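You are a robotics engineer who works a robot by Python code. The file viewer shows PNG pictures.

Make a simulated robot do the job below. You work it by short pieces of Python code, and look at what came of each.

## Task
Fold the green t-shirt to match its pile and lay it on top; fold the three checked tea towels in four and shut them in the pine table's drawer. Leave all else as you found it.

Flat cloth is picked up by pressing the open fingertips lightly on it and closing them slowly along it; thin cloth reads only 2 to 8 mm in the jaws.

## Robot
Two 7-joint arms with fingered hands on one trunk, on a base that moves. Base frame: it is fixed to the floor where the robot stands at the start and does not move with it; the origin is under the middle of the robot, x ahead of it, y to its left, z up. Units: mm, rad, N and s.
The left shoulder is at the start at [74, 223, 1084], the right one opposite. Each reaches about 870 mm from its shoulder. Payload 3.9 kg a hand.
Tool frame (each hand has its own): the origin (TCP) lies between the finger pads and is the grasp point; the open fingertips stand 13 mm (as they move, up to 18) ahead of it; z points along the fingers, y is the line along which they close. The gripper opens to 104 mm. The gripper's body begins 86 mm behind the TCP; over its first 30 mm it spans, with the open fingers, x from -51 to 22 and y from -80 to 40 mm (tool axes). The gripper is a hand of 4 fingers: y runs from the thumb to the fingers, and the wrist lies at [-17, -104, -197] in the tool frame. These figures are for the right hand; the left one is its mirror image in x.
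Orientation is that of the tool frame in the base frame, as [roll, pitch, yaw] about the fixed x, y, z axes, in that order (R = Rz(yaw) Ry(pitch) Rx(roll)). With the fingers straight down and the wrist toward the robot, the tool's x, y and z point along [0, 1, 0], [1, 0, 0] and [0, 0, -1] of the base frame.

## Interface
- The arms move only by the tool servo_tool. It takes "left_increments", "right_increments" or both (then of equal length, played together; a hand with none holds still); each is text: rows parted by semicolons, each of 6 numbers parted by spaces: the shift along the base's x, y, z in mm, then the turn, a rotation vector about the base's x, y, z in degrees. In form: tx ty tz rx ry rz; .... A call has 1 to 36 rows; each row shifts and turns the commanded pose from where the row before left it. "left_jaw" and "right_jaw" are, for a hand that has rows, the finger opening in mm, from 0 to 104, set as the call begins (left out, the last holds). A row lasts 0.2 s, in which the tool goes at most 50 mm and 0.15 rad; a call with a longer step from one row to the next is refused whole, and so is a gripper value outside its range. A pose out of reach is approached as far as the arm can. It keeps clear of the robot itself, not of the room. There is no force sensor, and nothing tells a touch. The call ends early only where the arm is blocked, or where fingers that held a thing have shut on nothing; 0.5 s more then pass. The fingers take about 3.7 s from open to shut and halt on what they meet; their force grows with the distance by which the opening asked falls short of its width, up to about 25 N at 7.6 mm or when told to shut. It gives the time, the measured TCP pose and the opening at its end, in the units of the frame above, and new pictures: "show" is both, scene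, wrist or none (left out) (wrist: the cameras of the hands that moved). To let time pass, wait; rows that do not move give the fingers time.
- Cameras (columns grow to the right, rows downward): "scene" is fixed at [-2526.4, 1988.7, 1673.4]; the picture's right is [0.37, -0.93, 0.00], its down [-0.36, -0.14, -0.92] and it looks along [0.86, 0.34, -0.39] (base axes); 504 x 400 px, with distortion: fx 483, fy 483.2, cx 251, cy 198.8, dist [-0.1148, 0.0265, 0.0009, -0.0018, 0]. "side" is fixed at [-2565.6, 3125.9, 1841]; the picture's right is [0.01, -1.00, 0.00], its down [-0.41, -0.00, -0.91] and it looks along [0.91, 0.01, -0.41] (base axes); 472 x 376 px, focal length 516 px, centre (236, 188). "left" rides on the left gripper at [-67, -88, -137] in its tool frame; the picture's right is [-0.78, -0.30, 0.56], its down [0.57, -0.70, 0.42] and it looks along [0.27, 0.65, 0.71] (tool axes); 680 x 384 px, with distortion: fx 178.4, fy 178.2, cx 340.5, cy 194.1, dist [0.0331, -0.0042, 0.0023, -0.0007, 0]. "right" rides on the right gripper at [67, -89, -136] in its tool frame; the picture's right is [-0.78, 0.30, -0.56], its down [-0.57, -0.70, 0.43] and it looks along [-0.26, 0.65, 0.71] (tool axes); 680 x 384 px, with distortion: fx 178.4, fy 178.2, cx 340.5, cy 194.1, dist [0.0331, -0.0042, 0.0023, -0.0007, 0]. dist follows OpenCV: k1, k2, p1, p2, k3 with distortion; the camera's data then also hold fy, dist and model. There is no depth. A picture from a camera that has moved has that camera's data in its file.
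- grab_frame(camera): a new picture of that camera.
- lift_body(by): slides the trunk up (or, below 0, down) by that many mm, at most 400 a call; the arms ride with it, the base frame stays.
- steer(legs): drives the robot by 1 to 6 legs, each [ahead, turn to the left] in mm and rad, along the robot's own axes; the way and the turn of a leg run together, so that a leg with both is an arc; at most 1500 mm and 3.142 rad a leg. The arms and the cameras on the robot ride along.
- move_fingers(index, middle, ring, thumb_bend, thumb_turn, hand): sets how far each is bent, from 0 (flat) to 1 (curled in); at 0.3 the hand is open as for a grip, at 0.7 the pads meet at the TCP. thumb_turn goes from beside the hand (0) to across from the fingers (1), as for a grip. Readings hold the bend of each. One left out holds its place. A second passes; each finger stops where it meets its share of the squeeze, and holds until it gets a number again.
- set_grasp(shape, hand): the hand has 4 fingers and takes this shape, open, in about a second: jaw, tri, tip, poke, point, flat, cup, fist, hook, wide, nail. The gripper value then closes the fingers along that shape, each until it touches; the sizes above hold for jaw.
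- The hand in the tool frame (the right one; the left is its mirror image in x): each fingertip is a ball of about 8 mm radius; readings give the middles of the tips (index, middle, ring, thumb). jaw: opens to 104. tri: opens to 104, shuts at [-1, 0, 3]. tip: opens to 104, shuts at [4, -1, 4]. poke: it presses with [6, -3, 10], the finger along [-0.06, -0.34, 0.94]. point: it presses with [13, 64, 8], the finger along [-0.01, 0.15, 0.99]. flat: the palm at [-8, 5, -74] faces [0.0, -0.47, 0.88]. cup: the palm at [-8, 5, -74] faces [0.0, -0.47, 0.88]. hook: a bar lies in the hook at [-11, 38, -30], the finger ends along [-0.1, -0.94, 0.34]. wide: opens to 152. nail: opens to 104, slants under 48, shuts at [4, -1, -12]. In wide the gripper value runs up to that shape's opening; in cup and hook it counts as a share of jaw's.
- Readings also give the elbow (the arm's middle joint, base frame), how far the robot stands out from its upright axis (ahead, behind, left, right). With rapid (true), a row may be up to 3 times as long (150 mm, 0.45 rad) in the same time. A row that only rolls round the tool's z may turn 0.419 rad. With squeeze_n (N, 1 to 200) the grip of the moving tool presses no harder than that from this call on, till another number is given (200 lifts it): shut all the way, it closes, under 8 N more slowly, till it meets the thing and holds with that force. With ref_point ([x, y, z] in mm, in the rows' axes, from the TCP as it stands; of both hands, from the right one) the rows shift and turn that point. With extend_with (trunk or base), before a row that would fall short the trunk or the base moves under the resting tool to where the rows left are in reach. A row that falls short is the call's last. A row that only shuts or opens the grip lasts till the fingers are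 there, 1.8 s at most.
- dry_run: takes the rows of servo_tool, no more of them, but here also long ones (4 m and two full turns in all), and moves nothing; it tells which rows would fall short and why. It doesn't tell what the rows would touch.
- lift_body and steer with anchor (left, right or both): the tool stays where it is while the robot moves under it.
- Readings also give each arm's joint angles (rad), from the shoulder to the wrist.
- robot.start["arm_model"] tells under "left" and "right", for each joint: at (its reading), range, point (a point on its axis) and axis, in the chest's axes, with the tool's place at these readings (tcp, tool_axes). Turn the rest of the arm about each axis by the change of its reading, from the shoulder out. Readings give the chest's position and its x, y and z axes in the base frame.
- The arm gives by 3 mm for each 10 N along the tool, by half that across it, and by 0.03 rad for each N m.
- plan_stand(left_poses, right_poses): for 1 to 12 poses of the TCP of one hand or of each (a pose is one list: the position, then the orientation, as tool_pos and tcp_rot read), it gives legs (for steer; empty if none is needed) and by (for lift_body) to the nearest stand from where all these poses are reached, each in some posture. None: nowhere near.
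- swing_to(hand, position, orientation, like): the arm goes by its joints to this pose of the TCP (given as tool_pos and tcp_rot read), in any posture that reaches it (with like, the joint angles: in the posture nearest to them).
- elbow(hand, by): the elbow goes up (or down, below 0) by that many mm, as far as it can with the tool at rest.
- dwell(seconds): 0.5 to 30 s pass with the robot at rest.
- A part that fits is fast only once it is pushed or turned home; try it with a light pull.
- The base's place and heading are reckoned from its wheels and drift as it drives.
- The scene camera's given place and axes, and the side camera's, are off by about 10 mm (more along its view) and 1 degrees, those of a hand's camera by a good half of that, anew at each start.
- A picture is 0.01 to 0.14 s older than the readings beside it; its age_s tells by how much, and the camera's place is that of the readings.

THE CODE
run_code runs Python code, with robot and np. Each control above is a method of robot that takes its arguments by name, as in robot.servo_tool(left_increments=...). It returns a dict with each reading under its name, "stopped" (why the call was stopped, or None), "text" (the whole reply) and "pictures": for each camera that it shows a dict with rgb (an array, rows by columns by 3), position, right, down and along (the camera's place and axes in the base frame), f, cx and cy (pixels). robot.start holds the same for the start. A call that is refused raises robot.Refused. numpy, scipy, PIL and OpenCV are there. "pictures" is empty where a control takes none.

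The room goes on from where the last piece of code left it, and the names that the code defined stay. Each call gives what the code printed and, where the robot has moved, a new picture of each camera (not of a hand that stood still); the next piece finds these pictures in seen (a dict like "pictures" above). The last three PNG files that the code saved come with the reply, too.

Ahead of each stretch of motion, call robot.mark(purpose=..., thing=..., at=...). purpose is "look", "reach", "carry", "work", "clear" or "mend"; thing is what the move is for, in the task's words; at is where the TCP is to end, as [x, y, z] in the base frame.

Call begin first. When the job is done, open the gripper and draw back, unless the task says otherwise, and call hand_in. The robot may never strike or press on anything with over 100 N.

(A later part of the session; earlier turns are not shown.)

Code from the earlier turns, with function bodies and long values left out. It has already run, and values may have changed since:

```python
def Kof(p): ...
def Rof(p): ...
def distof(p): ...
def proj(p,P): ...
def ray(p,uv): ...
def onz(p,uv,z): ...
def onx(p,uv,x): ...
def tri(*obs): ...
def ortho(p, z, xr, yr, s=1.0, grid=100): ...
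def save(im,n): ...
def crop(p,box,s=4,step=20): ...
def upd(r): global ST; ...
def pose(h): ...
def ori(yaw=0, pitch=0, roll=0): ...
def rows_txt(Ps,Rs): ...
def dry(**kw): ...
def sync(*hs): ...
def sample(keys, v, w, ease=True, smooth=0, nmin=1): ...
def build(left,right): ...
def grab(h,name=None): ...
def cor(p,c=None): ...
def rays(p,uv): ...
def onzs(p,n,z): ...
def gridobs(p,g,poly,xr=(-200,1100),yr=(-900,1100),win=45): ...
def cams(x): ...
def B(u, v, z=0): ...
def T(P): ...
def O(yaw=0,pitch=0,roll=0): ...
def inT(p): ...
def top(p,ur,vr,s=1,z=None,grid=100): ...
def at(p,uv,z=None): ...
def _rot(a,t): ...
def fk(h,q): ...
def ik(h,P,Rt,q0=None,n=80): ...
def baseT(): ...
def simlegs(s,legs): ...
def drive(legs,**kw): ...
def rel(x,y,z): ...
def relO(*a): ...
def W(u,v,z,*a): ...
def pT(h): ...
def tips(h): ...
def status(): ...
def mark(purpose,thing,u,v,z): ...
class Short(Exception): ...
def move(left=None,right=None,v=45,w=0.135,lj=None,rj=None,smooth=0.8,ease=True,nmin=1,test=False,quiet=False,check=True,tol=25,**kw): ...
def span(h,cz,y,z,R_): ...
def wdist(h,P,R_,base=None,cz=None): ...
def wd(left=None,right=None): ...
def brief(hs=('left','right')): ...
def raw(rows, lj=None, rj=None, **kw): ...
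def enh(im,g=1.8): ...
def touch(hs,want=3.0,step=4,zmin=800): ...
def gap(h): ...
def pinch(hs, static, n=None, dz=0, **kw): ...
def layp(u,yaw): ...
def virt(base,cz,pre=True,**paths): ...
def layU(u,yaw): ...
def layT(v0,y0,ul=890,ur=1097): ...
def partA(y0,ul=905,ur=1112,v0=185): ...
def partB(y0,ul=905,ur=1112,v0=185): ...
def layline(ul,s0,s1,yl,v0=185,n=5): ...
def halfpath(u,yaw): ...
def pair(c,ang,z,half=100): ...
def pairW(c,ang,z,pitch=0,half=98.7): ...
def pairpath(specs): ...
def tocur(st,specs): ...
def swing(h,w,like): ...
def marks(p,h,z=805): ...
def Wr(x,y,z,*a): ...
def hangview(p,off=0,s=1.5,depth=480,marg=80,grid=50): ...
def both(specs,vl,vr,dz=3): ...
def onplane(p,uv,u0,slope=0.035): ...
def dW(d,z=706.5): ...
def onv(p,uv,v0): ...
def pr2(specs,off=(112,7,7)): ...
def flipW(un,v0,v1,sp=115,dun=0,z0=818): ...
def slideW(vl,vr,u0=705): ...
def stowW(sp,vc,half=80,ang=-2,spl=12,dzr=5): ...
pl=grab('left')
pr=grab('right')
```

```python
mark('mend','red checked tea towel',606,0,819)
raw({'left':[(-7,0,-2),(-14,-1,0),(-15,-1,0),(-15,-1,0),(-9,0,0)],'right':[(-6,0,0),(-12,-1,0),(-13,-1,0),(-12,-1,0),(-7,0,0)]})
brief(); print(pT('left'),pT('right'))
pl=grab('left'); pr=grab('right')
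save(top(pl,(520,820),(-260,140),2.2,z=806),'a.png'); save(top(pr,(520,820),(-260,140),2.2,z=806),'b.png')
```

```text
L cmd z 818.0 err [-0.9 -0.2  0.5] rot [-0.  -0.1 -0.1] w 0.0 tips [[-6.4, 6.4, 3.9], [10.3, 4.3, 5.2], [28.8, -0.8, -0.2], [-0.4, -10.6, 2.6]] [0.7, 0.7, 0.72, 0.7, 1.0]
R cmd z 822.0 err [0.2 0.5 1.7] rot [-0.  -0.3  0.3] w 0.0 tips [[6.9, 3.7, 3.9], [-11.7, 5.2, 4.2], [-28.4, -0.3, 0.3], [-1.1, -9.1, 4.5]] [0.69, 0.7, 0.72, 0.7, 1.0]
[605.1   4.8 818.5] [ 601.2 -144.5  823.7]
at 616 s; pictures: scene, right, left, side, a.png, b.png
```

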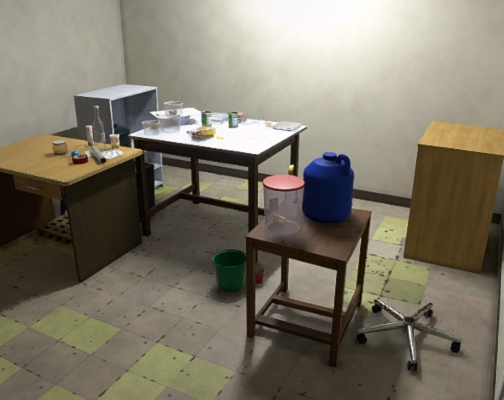

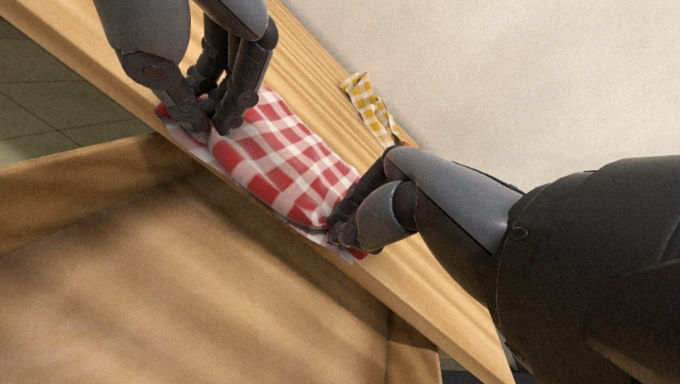

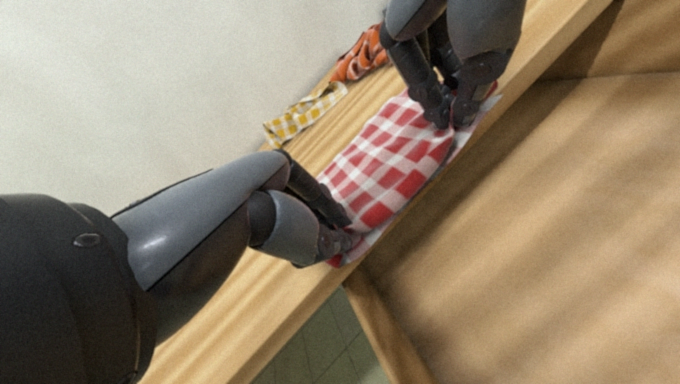

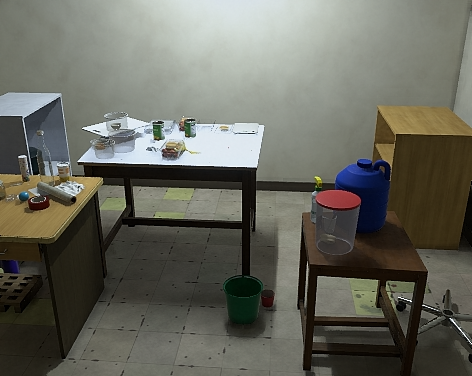

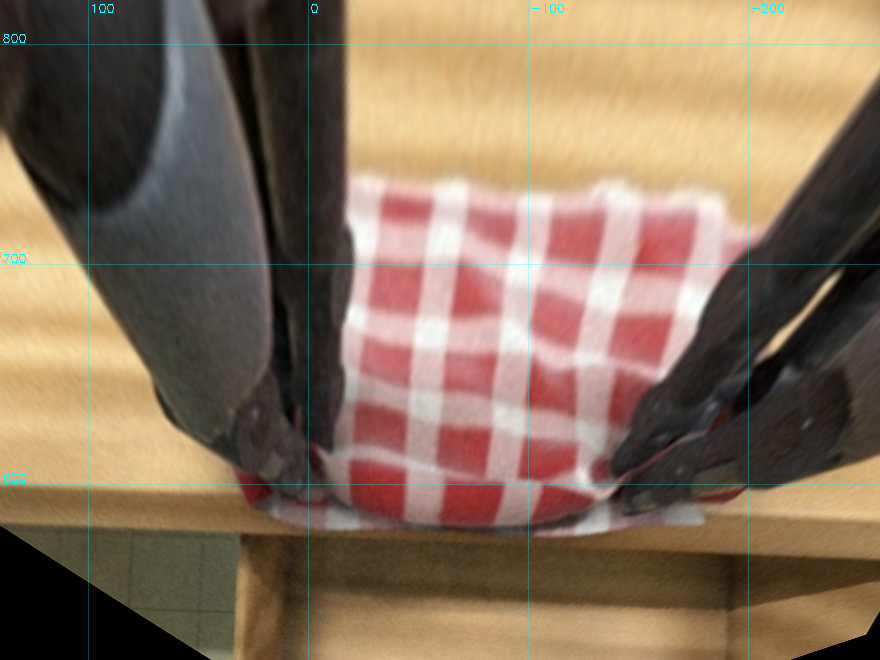

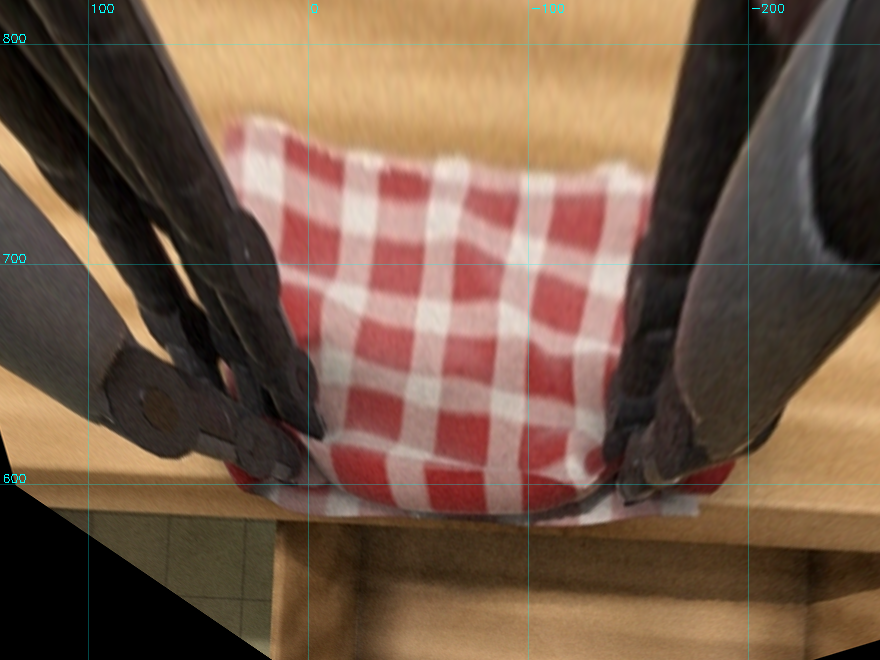

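```python
def FW(u,v,z,yaw,p,yf,zf=4):
    a=np.radians(yaw); b=np.radians(p)
    y=np.array([np.cos(b)*np.cos(a),np.cos(b)*np.sin(a),np.sin(b)]); zt=np.array([np.sin(b)*np.cos(a),np.sin(b)*np.sin(a),-np.cos(b)])
    P=np.array([u,v,z])-yf*y-zf*zt
    return W(P[0],P[1],P[2],yaw,p)
mark('mend','red checked tea towel',570,5,815)
raw({'left':[(-2,0,4),(-2,0,6),(-2,0,6),(0,0,3),(0,0,0),(0,0,0)],'right':[(-2,0,4),(-2,0,6),(-2,0,6),(0,0,3),(0,0,0),(0,0,0)]},lj=56,rj=56)
print(tips('left'),tips('right'))
move(left=[FW(634,-2,824,-16,5,36)],right=[FW(630,-138,828,10,5,36)],v=12)
pl=grab('left'); pr=grab('right')
save(top(pl,(520,820),(-260,140),2.2,z=806),'a.png'); save(top(pr,(520,820),(-260,140),2.2,z=806),'b.png')
```

```text
[[629.8 -17.7 839. ]
 [636.8   2.4 839.1]
 [644.3  23.5 843.4]
 [565.3  17.8 827.2]] [[ 628.6 -131.6  841.5]
 [ 630.2 -153.3  841.9]
 [ 630.9 -175.3  845.7]
 [ 558.3 -147.1  830.5]]
L T [598.2   8.6 824.5] err [-1.   0.6 -0.3] rerr 0.3 w 55.7 elb [367. 381. 965.] q [0.42, 0.52, -1.23, 2.07, -0.12, -1.36, 1.17]
   tips [[-10.7, 36.4, 4.3], [10.5, 36.1, 4.1], [32.9, 36.6, -0.1], [0.4, -37.3, 3.3]]
R T [ 593.9 -143.9  827.9] err [-0.5  0.4 -0.9] rerr 0.5 w 55.4 elb [ 202. -394. 1013.] q [-0.23, 0.91, -0.57, 2.36, 0.05, -1.02, 0.82]
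   tips [[10.7, 35.0, 4.2], [-11.1, 35.1, 3.9], [-33.1, 34.8, 0.0], [0.5, -37.1, 2.9]]
t 618.5 baseT [165.8  44.1] 0.3 chest z 1201.4
at 618 s; pictures: scene, right, left, side, a.png, b.png
```

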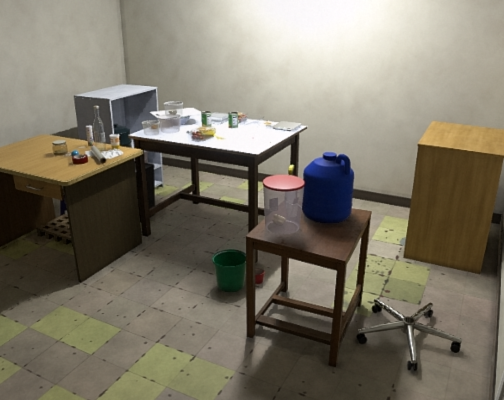

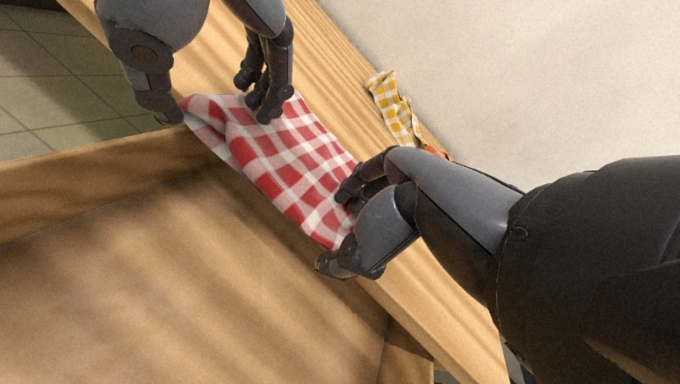

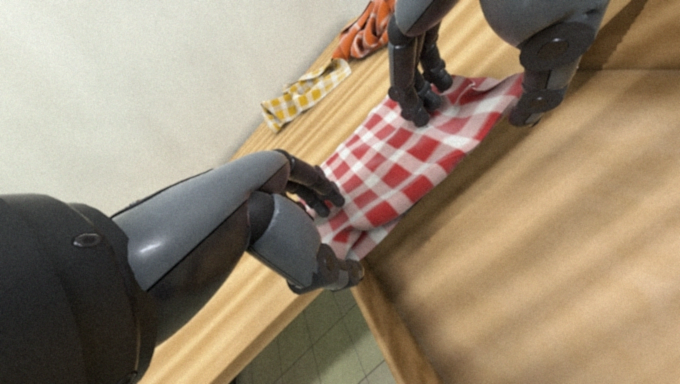

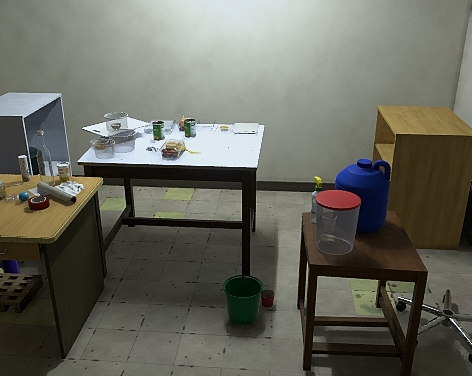

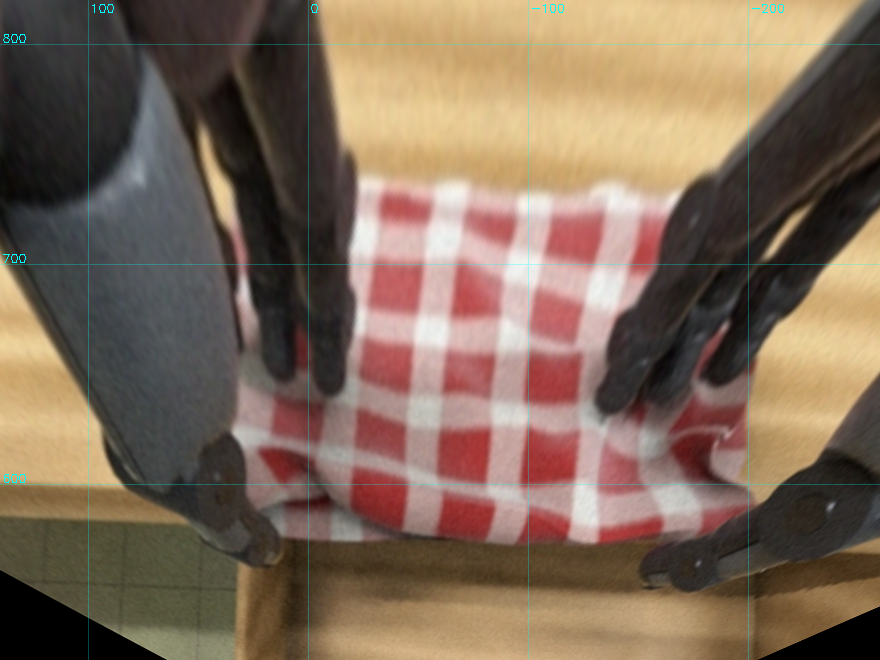

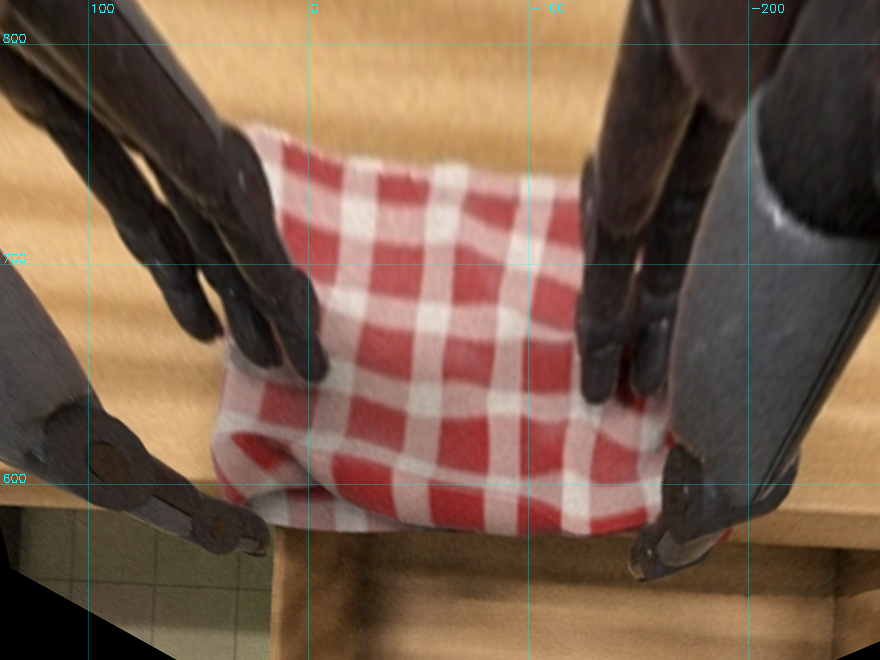

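```python
r=touch(['left','right'],want=2.5)
print(tips('left'),tips('right'))
raw({'left':[(-6,0,0),(-10,0,0),(-10,0,0),(-3,0,0)],'right':[(-6,0,0),(-10,0,0),(-10,0,0),(-3,0,0)]})
brief()
L=[FW(605,-2,820,-16,14,36),FW(604,-2,828,-16,32,36),FW(600,-4,833,-16,48,36)]
R=[FW(601,-138,824,10,14,36),FW(599,-138,832,10,32,36),FW(594,-140,837,10,48,36)]
if move(left=L,right=R,test=True):
    move(left=L,right=R,v=14)
print(tips('left'),tips('right'))
pl=grab('left'); pr=grab('right')
save(crop(pl,(290,50,590,330),3),'a.png'); save(crop(pr,(110,50,410,330),3),'b.png')
```

```text
L cmd z 808.8 err [-0.3 -0.1  2.4] rot [-0.1 -0.5  0.1] w 56.0 tips [[-10.7, 36.4, 4.3], [10.5, 36.1, 4.1], [32.9, 36.6, -0.1], [0.4, -37.3, 3.3]] [0.48, 0.48, 0.49, 0.49, 1.0]
R cmd z 812.8 err [-0.1  0.9  2.8] rot [-0.1 -0.2  0.4] w 55.4 tips [[10.7, 35.0, 4.2], [-11.1, 35.1, 3.9], [-33.1, 34.8, 0.0], [0.5, -37.1, 2.9]] [0.49, 0.49, 0.49, 0.49, 1.0]
[[631.2 -12.5 810.4]
 [636.7   8.  810.6]
 [643.   29.5 814.9]
 [563.6  18.4 804.4]] [[ 627.  -126.5  814.6]
 [ 631.  -147.9  814.9]
 [ 634.3 -169.7  818.8]
 [ 558.1 -149.5  809.4]]
L cmd z 808.8 err [0.5 0.2 2.1] rot [-0.2 -0.6  0.1] w 55.4 tips [[-9.9, 34.9, 3.0], [11.6, 37.6, 3.9], [32.9, 36.6, -0.1], [0.4, -37.3, 3.3]] [0.49, 0.48, 0.49, 0.49, 1.0]
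R cmd z 812.8 err [0.2 0.9 2.9] rot [-0.1 -0.5  0.4] w 57.7 tips [[9.3, 36.5, 5.3], [-11.0, 36.7, 4.0], [-33.1, 34.8, 0.0], [0.5, -37.1, 2.9]] [0.48, 0.48, 0.49, 0.49, 1.0]
8 rows: every row is in reach
L T [573.4   3.4 808.9] err [-0.6 -0.1 -0. ] rerr 0.1 w 55.4 elb [313. 404. 955.] q [0.26, 0.59, -1.45, 1.75, -1.31, -1.13, 1.93]
   tips [[-10.4, 34.6, 3.6], [10.4, 36.1, 3.8], [32.9, 36.6, -0.1], [0.4, -37.3, 3.3]]
R T [ 566.4 -144.6  812.7] err [-0.9  0.1 -0.2] rerr 0.3 w 56.0 elb [  42. -126.  985.] q [-0.84, -0.08, -0.19, 1.97, -0.86, 0.4, 0.69]
   tips [[10.6, 36.4, 4.1], [-10.5, 36.4, 4.6], [-33.1, 34.8, 0.0], [0.5, -37.1, 2.9]]
t 624.9 baseT [165.7  44.1] 0.3 chest z 1201.4
[[595.4 -13.8 832.2]
 [602.2   5.9 833.2]
 [605.9  28.2 836.2]
 [551.8  10.  779. ]] [[ 591.6 -129.3  836.9]
 [ 595.7 -150.   836.7]
 [ 595.2 -173.   838.7]
 [ 544.  -148.3  783.2]]
at 625 s; pictures: scene, right, left, side, a.png, b.png
```

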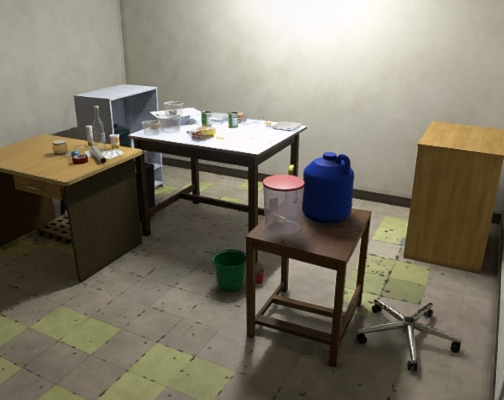

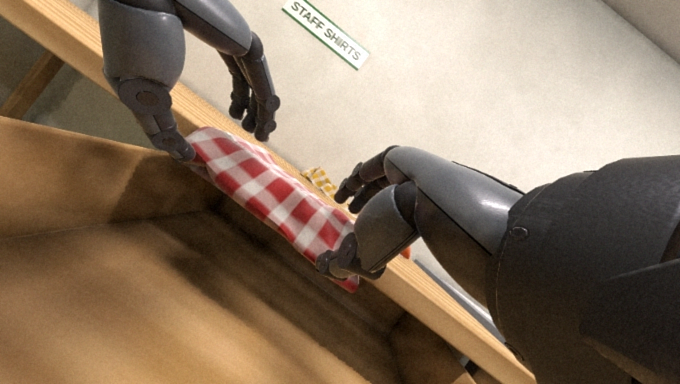

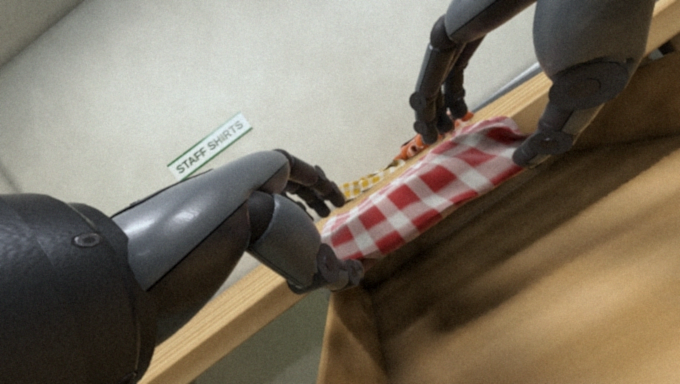

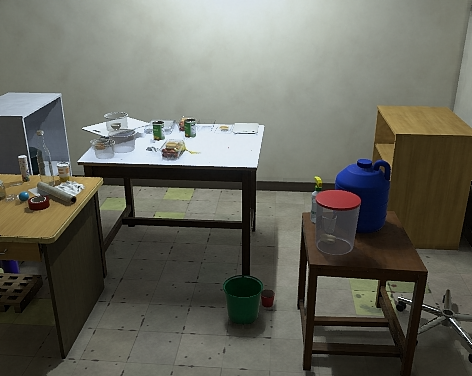

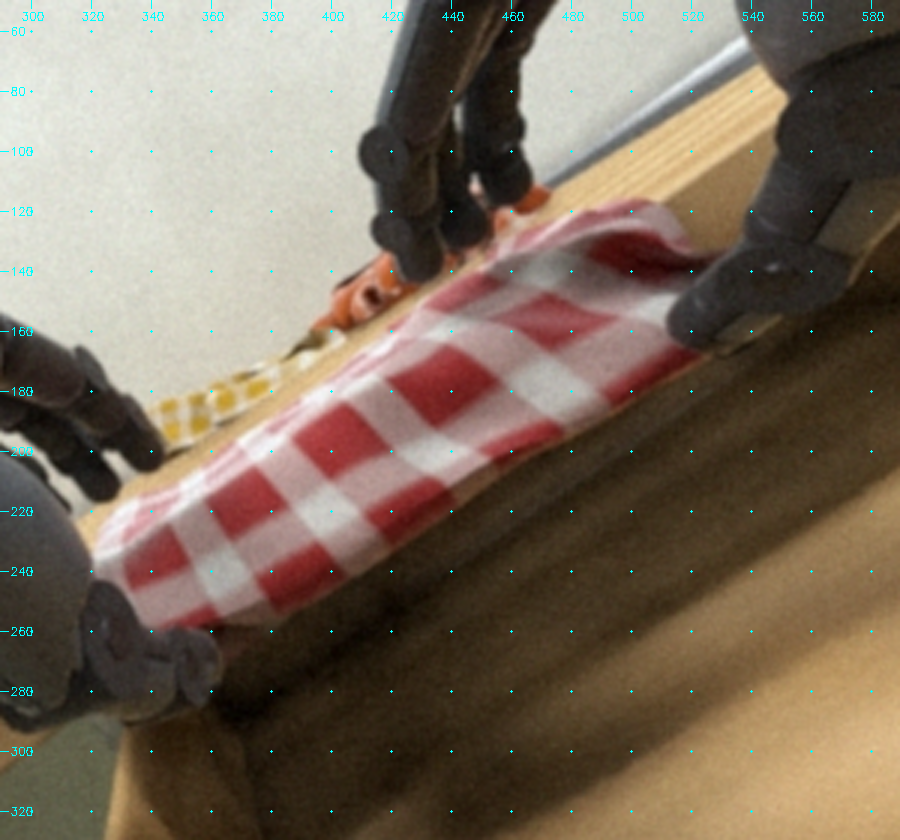

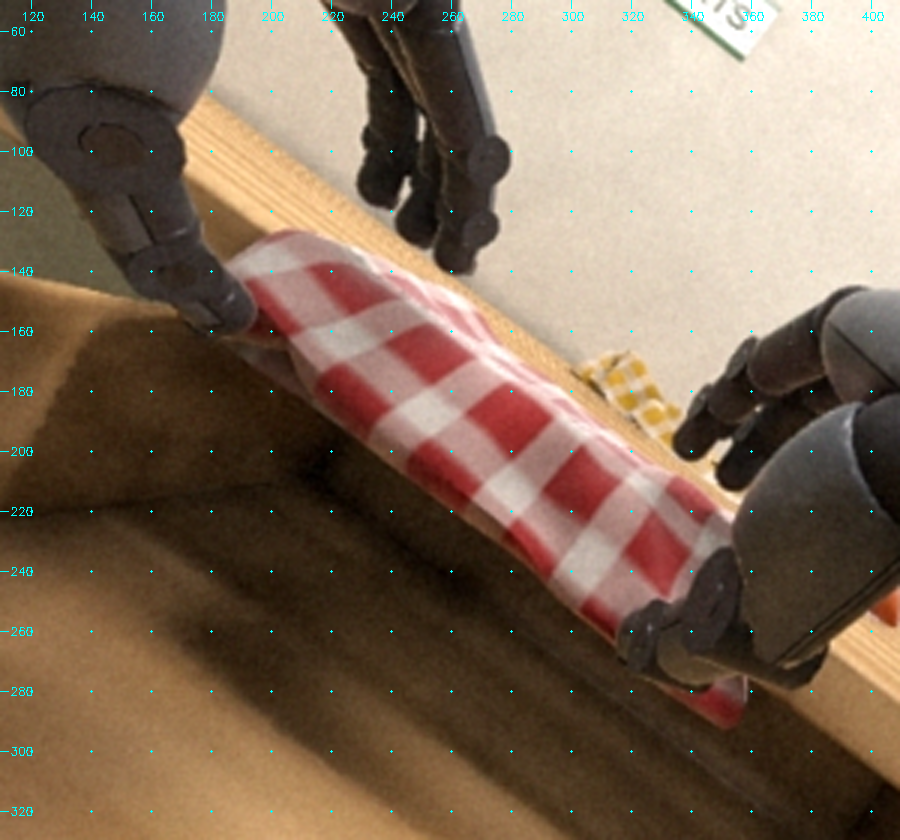

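```python
for nm,a,b in [('w1',(365,242),(218,162)),('w2',(400,221),(250,187)),('w3',(436,199),(278,212)),('w4',(476,179),(305,237)),('e2',(410,237),(238,202)),('e3',(447,210),(269,222)),('e4',(488,189),(298,250)),('r2',(372,198),(267,155)),('r3',(408,178),(295,180))]:
    print(nm,tri((inT(pl),a),(inT(pr),b)))
# table edge from both cameras (plane through camera and two edge points)
def edgeplane(p,a,b):
    q=inT(p); c=np.array(q['position']); A=at(p,a,z=803) ; 
    return c
print(inT(pl)['position'],inT(pr)['position'])
for p,uvs in [(pl,[(520,112),(548,97)]),(pr,[(175,107),(200,127),(385,270)])]:
    for uv in uvs: print(uv,onplane(p,uv,594))
for p,uvs in [(pl,[(565,135)]),(pr,[(385,298),(400,310)])]:
    for uv in uvs: print('lower',uv,onplane(p,uv,594))
```

```text
w1 (array([581.2, -12.4, 789.4]), array([3.1, 3.1]))
w2 (array([577.8, -50.9, 787.3]), array([3.6, 3.6]))
w3 (array([571.5, -87.7, 785.3]), array([2.8, 2.8]))
w4 (array([ 564.2, -122.2,  782. ]), array([3.2, 3.2]))
e2 (array([579.7, -49.8, 768.5]), array([3.2, 3.2]))
e3 (array([565.8, -87.1, 774.2]), array([3.1, 3.1]))
e4 (array([ 562.8, -124.1,  769.4]), array([2.8, 2.8]))
r2 (array([583.7, -43.6, 820.7]), array([4.7, 4.7]))
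r3 (array([577.2, -81.3, 816.9]), array([5., 5.]))
[408.4 -19.  837.6] [ 397.2 -110.6  835.9]
(520, 112) [ 587. -210.  798.]
(548, 97) [ 586. -238.  794.]
(175, 107) [596.  57. 810.]
(200, 127) [595.  27. 808.]
(385, 270) [ 586. -217.  799.]
lower (565, 135) [ 586. -230.  755.]
lower (385, 298) [ 586. -235.  774.]
lower (400, 310) [ 585. -256.  774.]
at 625 s; pictures: none, as the robot has not moved
```

```python
mark('mend','red checked tea towel',608,-5,832)
tl=[(548,2,756),(570,0,751),(594,-2,752),(593,-2,762),(584,-2,768),(581,-2,782),(578,-2,797)]
L=[FW(u,v,z,-14,48,-47,3) for u,v,z in tl]; R=[FW(u-5,-146-(2 if i else 0),z+4,10,48,-47,3) for i,(u,v,z) in enumerate(tl)]
if move(left=L,right=R,test=True):
    move(left=L[:1],right=R[:1],v=7,lj=76,rj=76,nmin=4)
    move(left=L[1:],right=R[1:],v=8,smooth=0.3)
    brief(); print(tips('left'),tips('right'))
pl=grab('left'); pr=grab('right')
save(crop(pl,(290,50,590,330),3),'a.png'); save(crop(pr,(110,50,410,330),3),'b.png')
```

```text
4 rows: every row is in reach
L T [576.1  -4.7 793.2] err [-0.2  0.3  0.3] rerr 0.1 w 76.3 elb [312. 386. 946.] q [0.25, 0.52, -1.45, 1.66, -1.32, -1.16, 1.96]
   tips [[-11.8, 45.3, 4.6], [11.3, 46.9, 4.3], [32.9, 45.3, -0.2], [-0.1, -46.8, 2.6]]
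R T [ 571.8 -140.7  797.2] err [-0.   0.2  0.3] rerr 0.3 w 76.0 elb [  47. -140.  979.] q [-0.81, -0.04, -0.23, 1.93, -0.7, 0.36, 0.54]
   tips [[11.4, 44.6, 3.5], [-10.9, 45.6, 3.9], [-33.0, 45.1, -0.1], [0.5, -47.5, 2.9]]
t 626.1 baseT [165.8  44.1] 0.3 chest z 1201.9
L T [606.3  -9.  833.8] err [-0.1  0.1 -0.1] rerr 0.1 w 76.3 elb [327. 388. 951.] q [0.29, 0.53, -1.4, 1.76, -1.23, -1.13, 1.84]
   tips [[-11.8, 45.3, 4.6], [11.3, 46.9, 4.3], [32.9, 45.3, -0.2], [-0.1, -46.8, 2.6]]
R T [ 601.1 -142.8  838. ] err [-0.7  0.1  0.1] rerr 0.3 w 76.0 elb [  57. -170.  969.] q [-0.74, 0.06, -0.26, 2.04, -0.71, 0.19, 0.63]
   tips [[11.4, 44.6, 3.5], [-10.9, 45.6, 3.9], [-33.0, 45.1, -0.1], [0.5, -47.5, 2.9]]
t 629.1 baseT [165.8  44.1] 0.3 chest z 1201.4
L cmd z 833.9 err [-0.1  0.1 -0.1] rot [0.1 0.1 0. ] w 76.3 tips [[-11.8, 45.3, 4.6], [11.3, 46.9, 4.3], [32.9, 45.3, -0.2], [-0.1, -46.8, 2.6]] [0.41, 0.41, 0.41, 0.41, 0.99]
R cmd z 837.9 err [-0.7  0.1  0.1] rot [-0.1  0.3  0.1] w 76.0 tips [[11.4, 44.6, 3.5], [-10.9, 45.6, 3.9], [-33.0, 45.1, -0.1], [0.5, -47.5, 2.9]] [0.41, 0.41, 0.41, 0.41, 0.99]
[[636.2 -28.6 864.3]
 [642.6  -6.4 865.7]
 [643.5  15.6 867.6]
 [577.7  -2.  797.3]] [[ 631.2 -125.8  868.6]
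 [ 636.1 -147.6  869.1]
 [ 636.7 -169.9  871.5]
 [ 571.7 -147.6  800.9]]
at 629 s; pictures: scene, right, left, side, a.png, b.png
```

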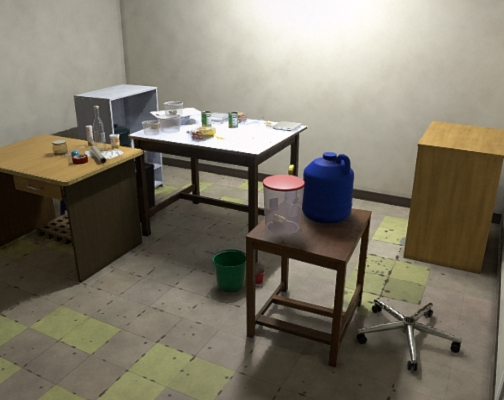

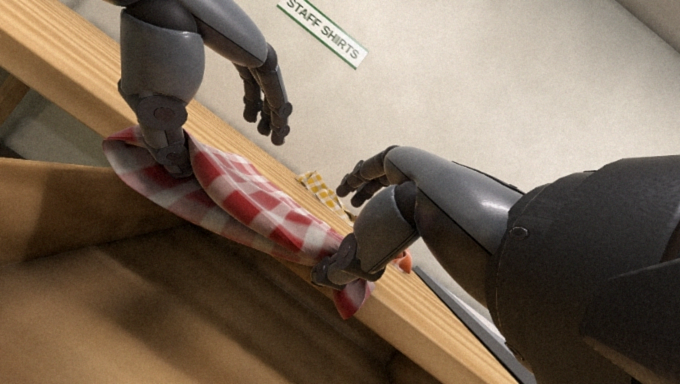

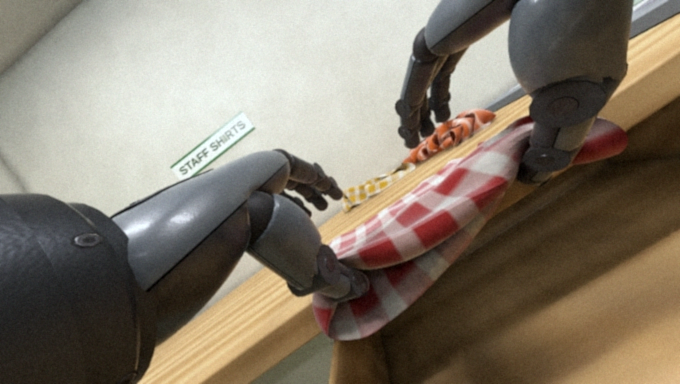

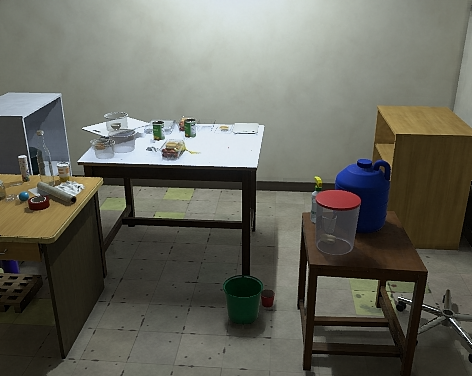

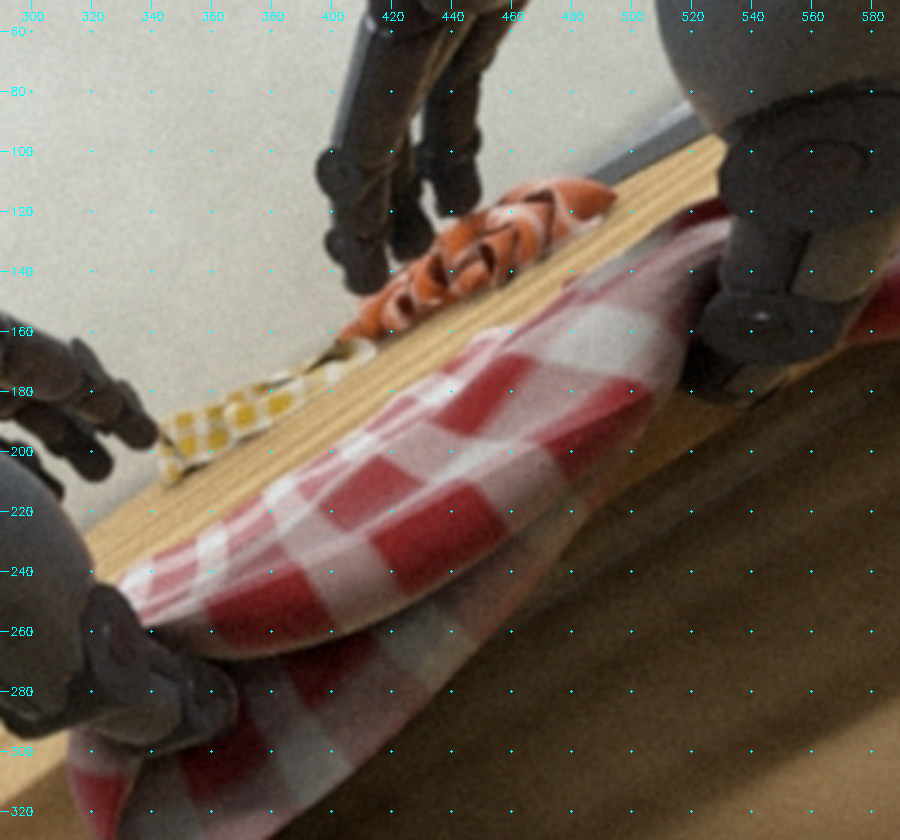

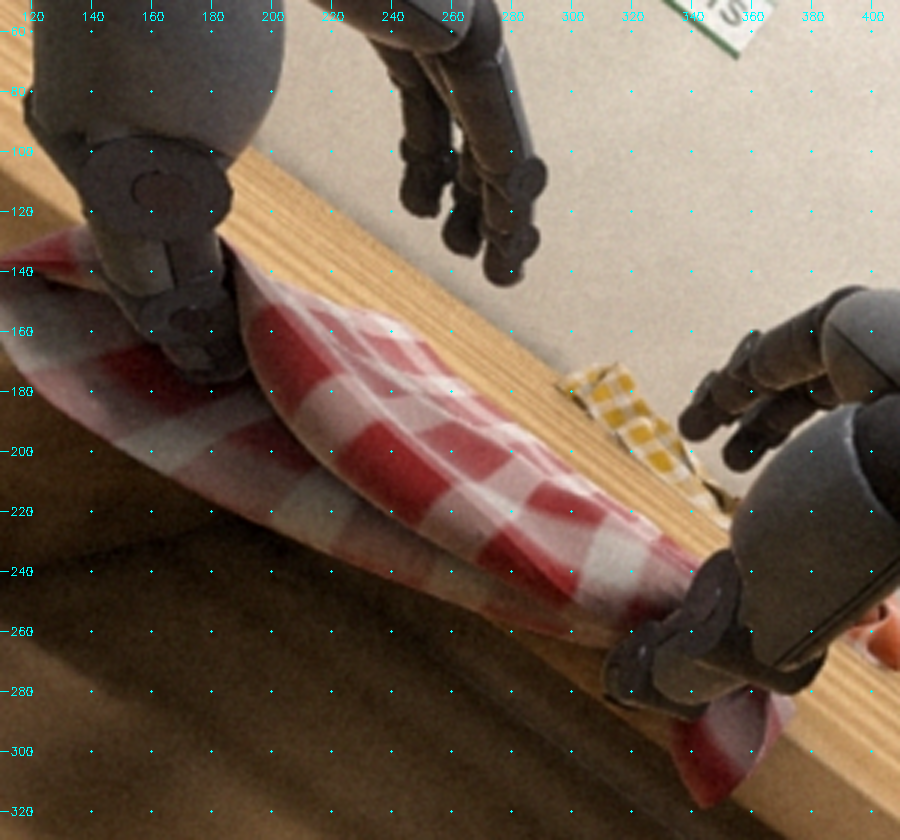

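```python
for nm,a,b in [('w2',(397,305),(167,197)),('w3',(438,268),(220,222)),('w1',(352,327),(123,165))]:
    print(nm,tri((inT(pl),a),(inT(pr),b)))
for uv in [(335,340),(360,338),(385,326),(410,306),(445,274),(480,228)]: print('L',uv,onplane(pl,uv,590))
for uv in [(105,150),(120,177),(160,207),(215,231),(262,250),(300,262)]: print('R',uv,onplane(pr,uv,590))
save(enh(crop(pl,(290,220,450,380),5)),'a.png')
```

```text
w2 (array([567.1, -21.6, 784. ]), array([5.6, 5.6]))
w3 (array([570.2, -59.2, 786.9]), array([6.2, 6.2]))
w1 (array([569.4,  13.5, 786.7]), array([4.2, 4.2]))
L (335, 340) [591.  42. 768.]
L (360, 338) [591.  24. 757.]
L (385, 326) [590.   1. 754.]
L (410, 306) [589. -25. 756.]
L (445, 274) [588. -63. 761.]
L (480, 228) [ 586. -106.  776.]
R (105, 150) [592.  46. 782.]
R (120, 177) [591.  26. 771.]
R (160, 207) [590. -11. 768.]
R (215, 231) [588. -57. 776.]
R (262, 250) [587. -97. 785.]
R (300, 262) [ 585. -129.  795.]
at 629 s; pictures: a.png
```

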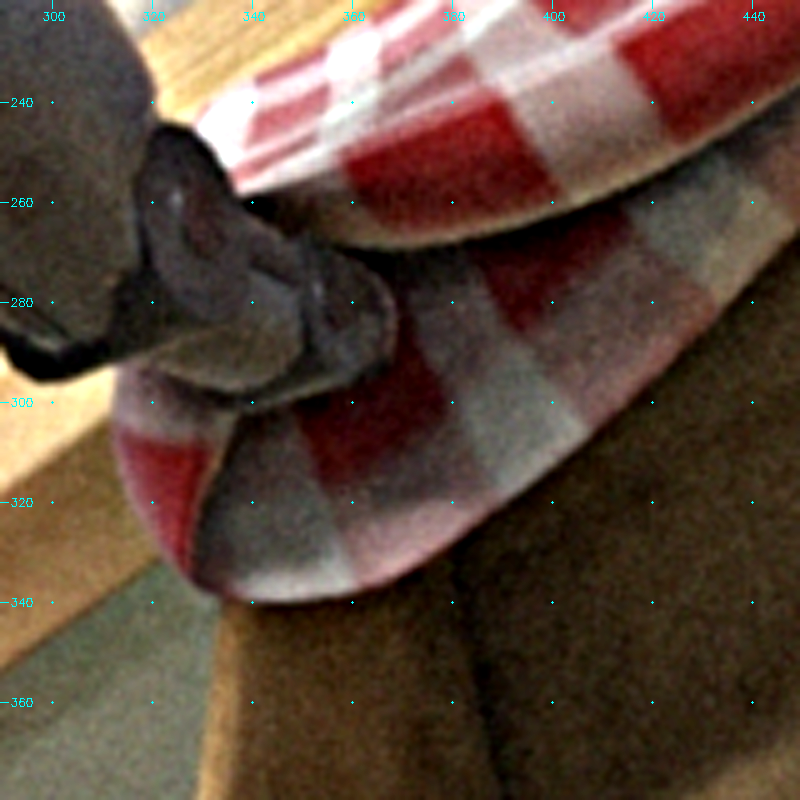

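```python
mark('mend','red checked tea towel',608,-5,838)
tl=[(560,2,797),(542,6,790),(538,6,765),(552,4,745),(585,-2,744),(604,-6,747),(603,-6,757),(591,-4,764),(582,-3,772),(579,-2,784),(577,-2,797)]
L=[FW(u,v,z,-14,48,-55,3) for u,v,z in tl]
if move(left=L,test=True):
    n=14
    raw({'right':[(-25*np.cos(np.radians(10))/n,-25*np.sin(np.radians(10))/n,-27.5/n)]*n},rj=0)
    print(gap('right'),pT('right'))
    move(left=L[:3],v=11,lj=92)
    move(left=L[3:],v=10,smooth=0.3)
    brief(); print(tips('left'),tips('right'))
pl=grab('left'); pr=grab('right')
save(enh(crop(pl,(290,80,590,360),3),1.3),'a.png'); save(enh(crop(pr,(90,50,410,330),3),1.3),'b.png')
```

```text
6 rows: every row is in reach
(17.1, 21.4) [ 576.9 -146.7  814.1]
L T [571.   -2.3 807.6] err [-0.5  0.  -0.3] rerr 0.2 w 92.5 elb [311. 392. 949.] q [0.25, 0.55, -1.46, 1.73, -1.31, -1.18, 1.92]
   tips [[-12.4, 54.3, 3.7], [10.6, 54.3, 4.2], [34.1, 52.9, 0.0], [-0.4, -55.3, 2.8]]
R T [ 576.  -146.4  813.9] err [-1.1  0.9  3.5] rerr 0.6 w 0.0 elb [  45. -151.  979.] q [-0.8, 0.0, -0.24, 1.98, -0.68, 0.32, 0.56]
   tips [[6.4, 2.2, 4.4], [-10.9, 6.5, 6.1], [-29.4, 0.8, -0.4], [-0.6, -14.1, 4.4]]
t 634.3 baseT [165.8  44.1] 0.3 chest z 1201.7
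L T [610.7 -10.2 840.1] err [0.1 0.2 0.2] rerr 0.1 w 92.5 elb [330. 387. 952.] q [0.3, 0.53, -1.39, 1.77, -1.21, -1.12, 1.83]
   tips [[-12.4, 54.3, 3.7], [10.6, 54.3, 4.2], [34.1, 52.9, 0.0], [-0.4, -55.3, 2.8]]
R T [ 575.2 -146.8  810.5] err [-1.9  0.5  0.1] rerr 0.3 w 0.0 elb [  45. -152.  979.] q [-0.8, 0.01, -0.24, 1.98, -0.68, 0.32, 0.56]
   tips [[7.0, 2.7, 3.9], [-10.8, 5.1, 5.5], [-28.3, 0.4, -1.2], [0.8, -14.5, 3.3]]
t 637.8 baseT [165.8  44.1] 0.3 chest z 1201.7
L cmd z 839.9 err [0.1 0.2 0.2] rot [0.  0.  0.1] w 92.5 tips [[-12.4, 54.3, 3.7], [10.6, 54.3, 4.2], [34.1, 52.9, 0.0], [-0.4, -55.3, 2.8]] [0.34, 0.35, 0.35, 0.34, 0.98]
R cmd z 810.4 err [-1.9  0.5  0.1] rot [-0.2  0.2  0.1] w 0.0 tips [[7.0, 2.7, 3.9], [-10.8, 5.1, 5.5], [-28.3, 0.4, -1.2], [0.8, -14.5, 3.3]] [0.7, 0.7, 0.72, 0.68, 1.0]
[[645.6 -31.6 878. ]
 [651.5  -9.3 877.6]
 [653.2  14.4 879.4]
 [576.7  -2.2 797.1]] [[ 578.7 -139.   809.9]
 [ 584.5 -156.1  810.6]
 [ 579.6 -174.7  811.7]
 [ 567.9 -147.3  797.5]]
at 638 s; pictures: scene, right, left, side, a.png, b.png
```

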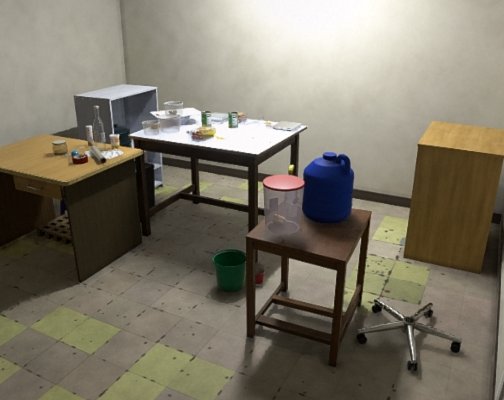

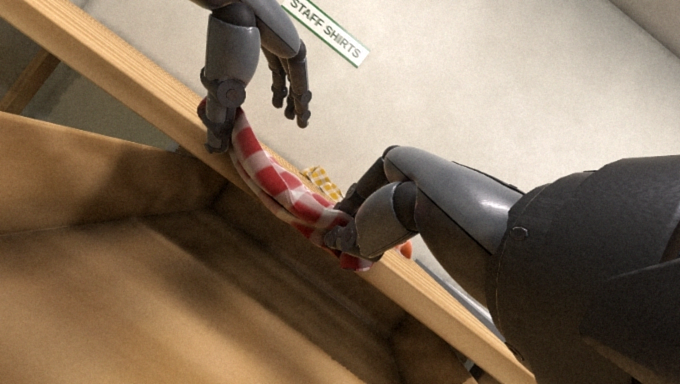

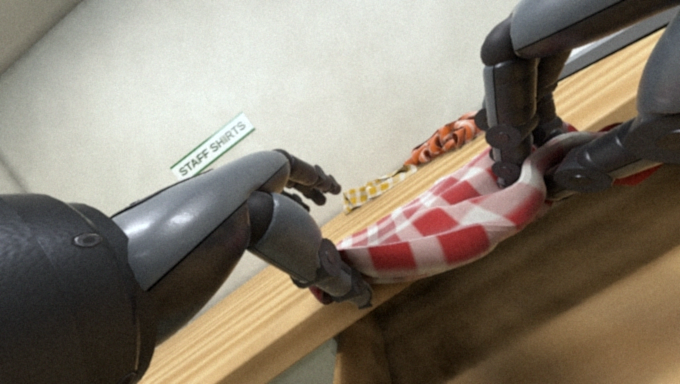

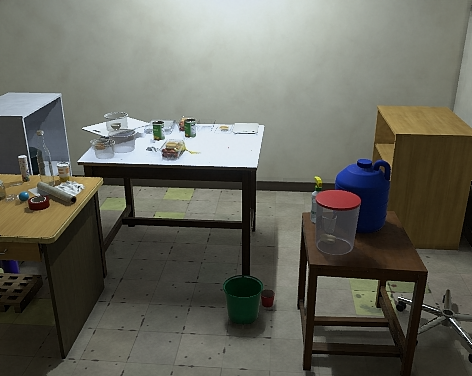

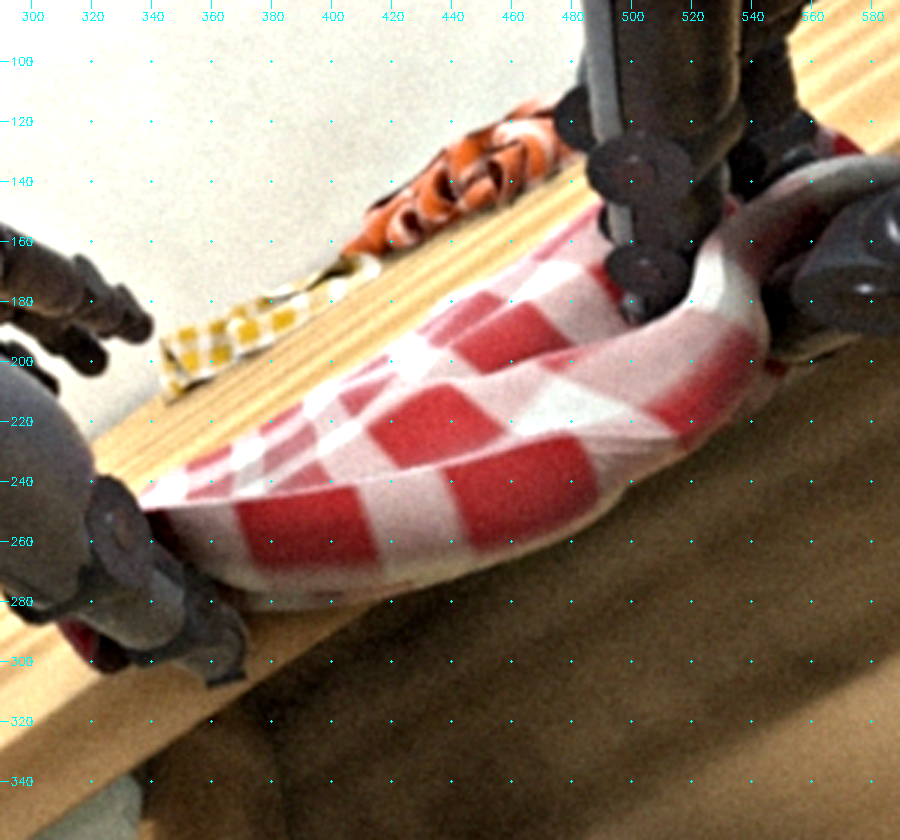

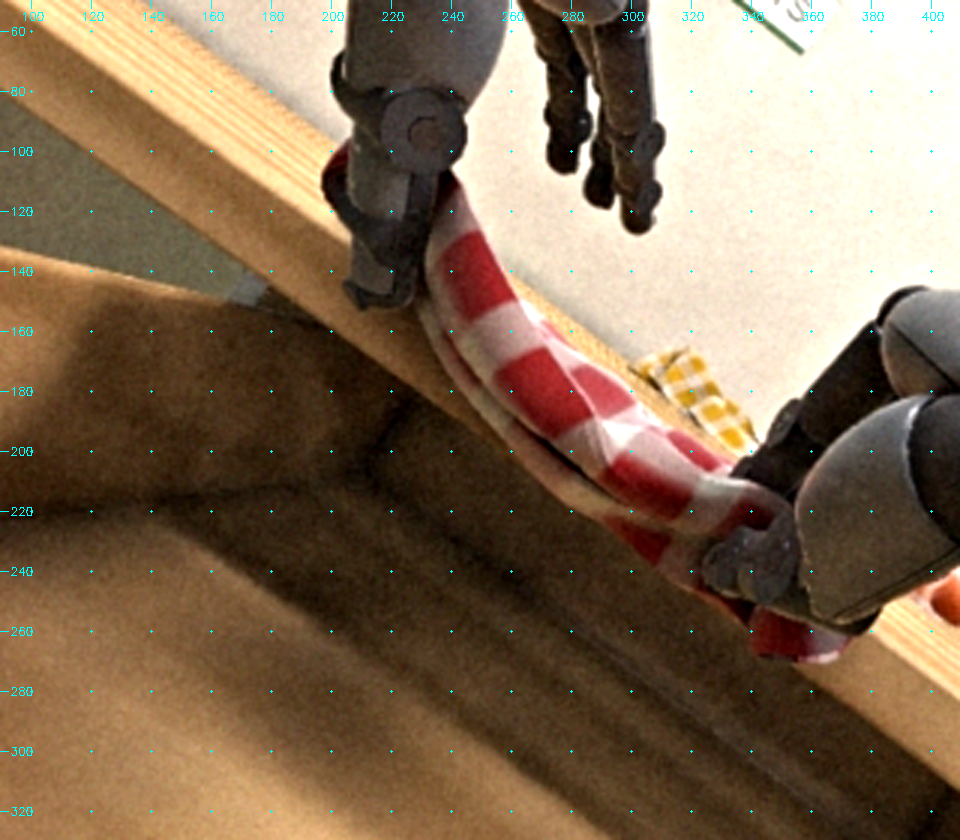

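```python
n=16
raw({'left':[(-27/n,6.8/n,-30/n)]*n},lj=0)
print(gap('left'),gap('right'),pT('left'),pT('right'))
a=pT('left');b=pT('right'); half=np.linalg.norm((a-b)[:2])/2; print(half)
La,Ra=stowW([(582,850,38)],(a[1]+b[1])/2-3,half,ang=-3,dzr=3)
Lb,Rb_=stowW([(592,905,18)],-90,half,ang=-2,dzr=4)
Lb2,Rb2=stowW([(590,940,0)],-115,half,ang=-2,dzr=4)
Lc,Rc=stowW([(556,925,-10),(550,850,-10)],-140,half,dzr=4)
Ld,Rd=stowW([(546,800,-10),(515,785,-10),(482,752,-10),(448,712,-10),(428,688,-10)],-140,half,dzr=4)
if move(left=La+Lb+Lb2+Lc+Ld,right=Ra+Rb_+Rb2+Rc+Rd,test=True):
    mark('carry','red checked tea towel',550,-66,850)
    move(left=La+Lb+Lb2+Lc,right=Ra+Rb_+Rb2+Rc,v=[18,22,22,20,22])
    print(gap('left'),gap('right'))
pl=grab('left'); pr=grab('right')
save(hangview(pl,s=3,depth=200),'a.png'); save(hangview(pr,s=3,depth=200),'b.png')
```

```text
(24.9, 22.1) (17.2, 19.6) [583.6  -2.7 810.1] [ 575.2 -146.8  810.3]
72.16848342593879
16 rows: right hand would fall short: row 5, 6, 7, 8 (row 5: joint 4 at its end (1 is at the shoulder); short by 8.0 mm and 0.052 rad; another posture of the arm reaches the last pose; with extend_with the robot looks for a place from which the rows are in reach)
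at 642 s; pictures: scene, left, side, a.png, b.png
```

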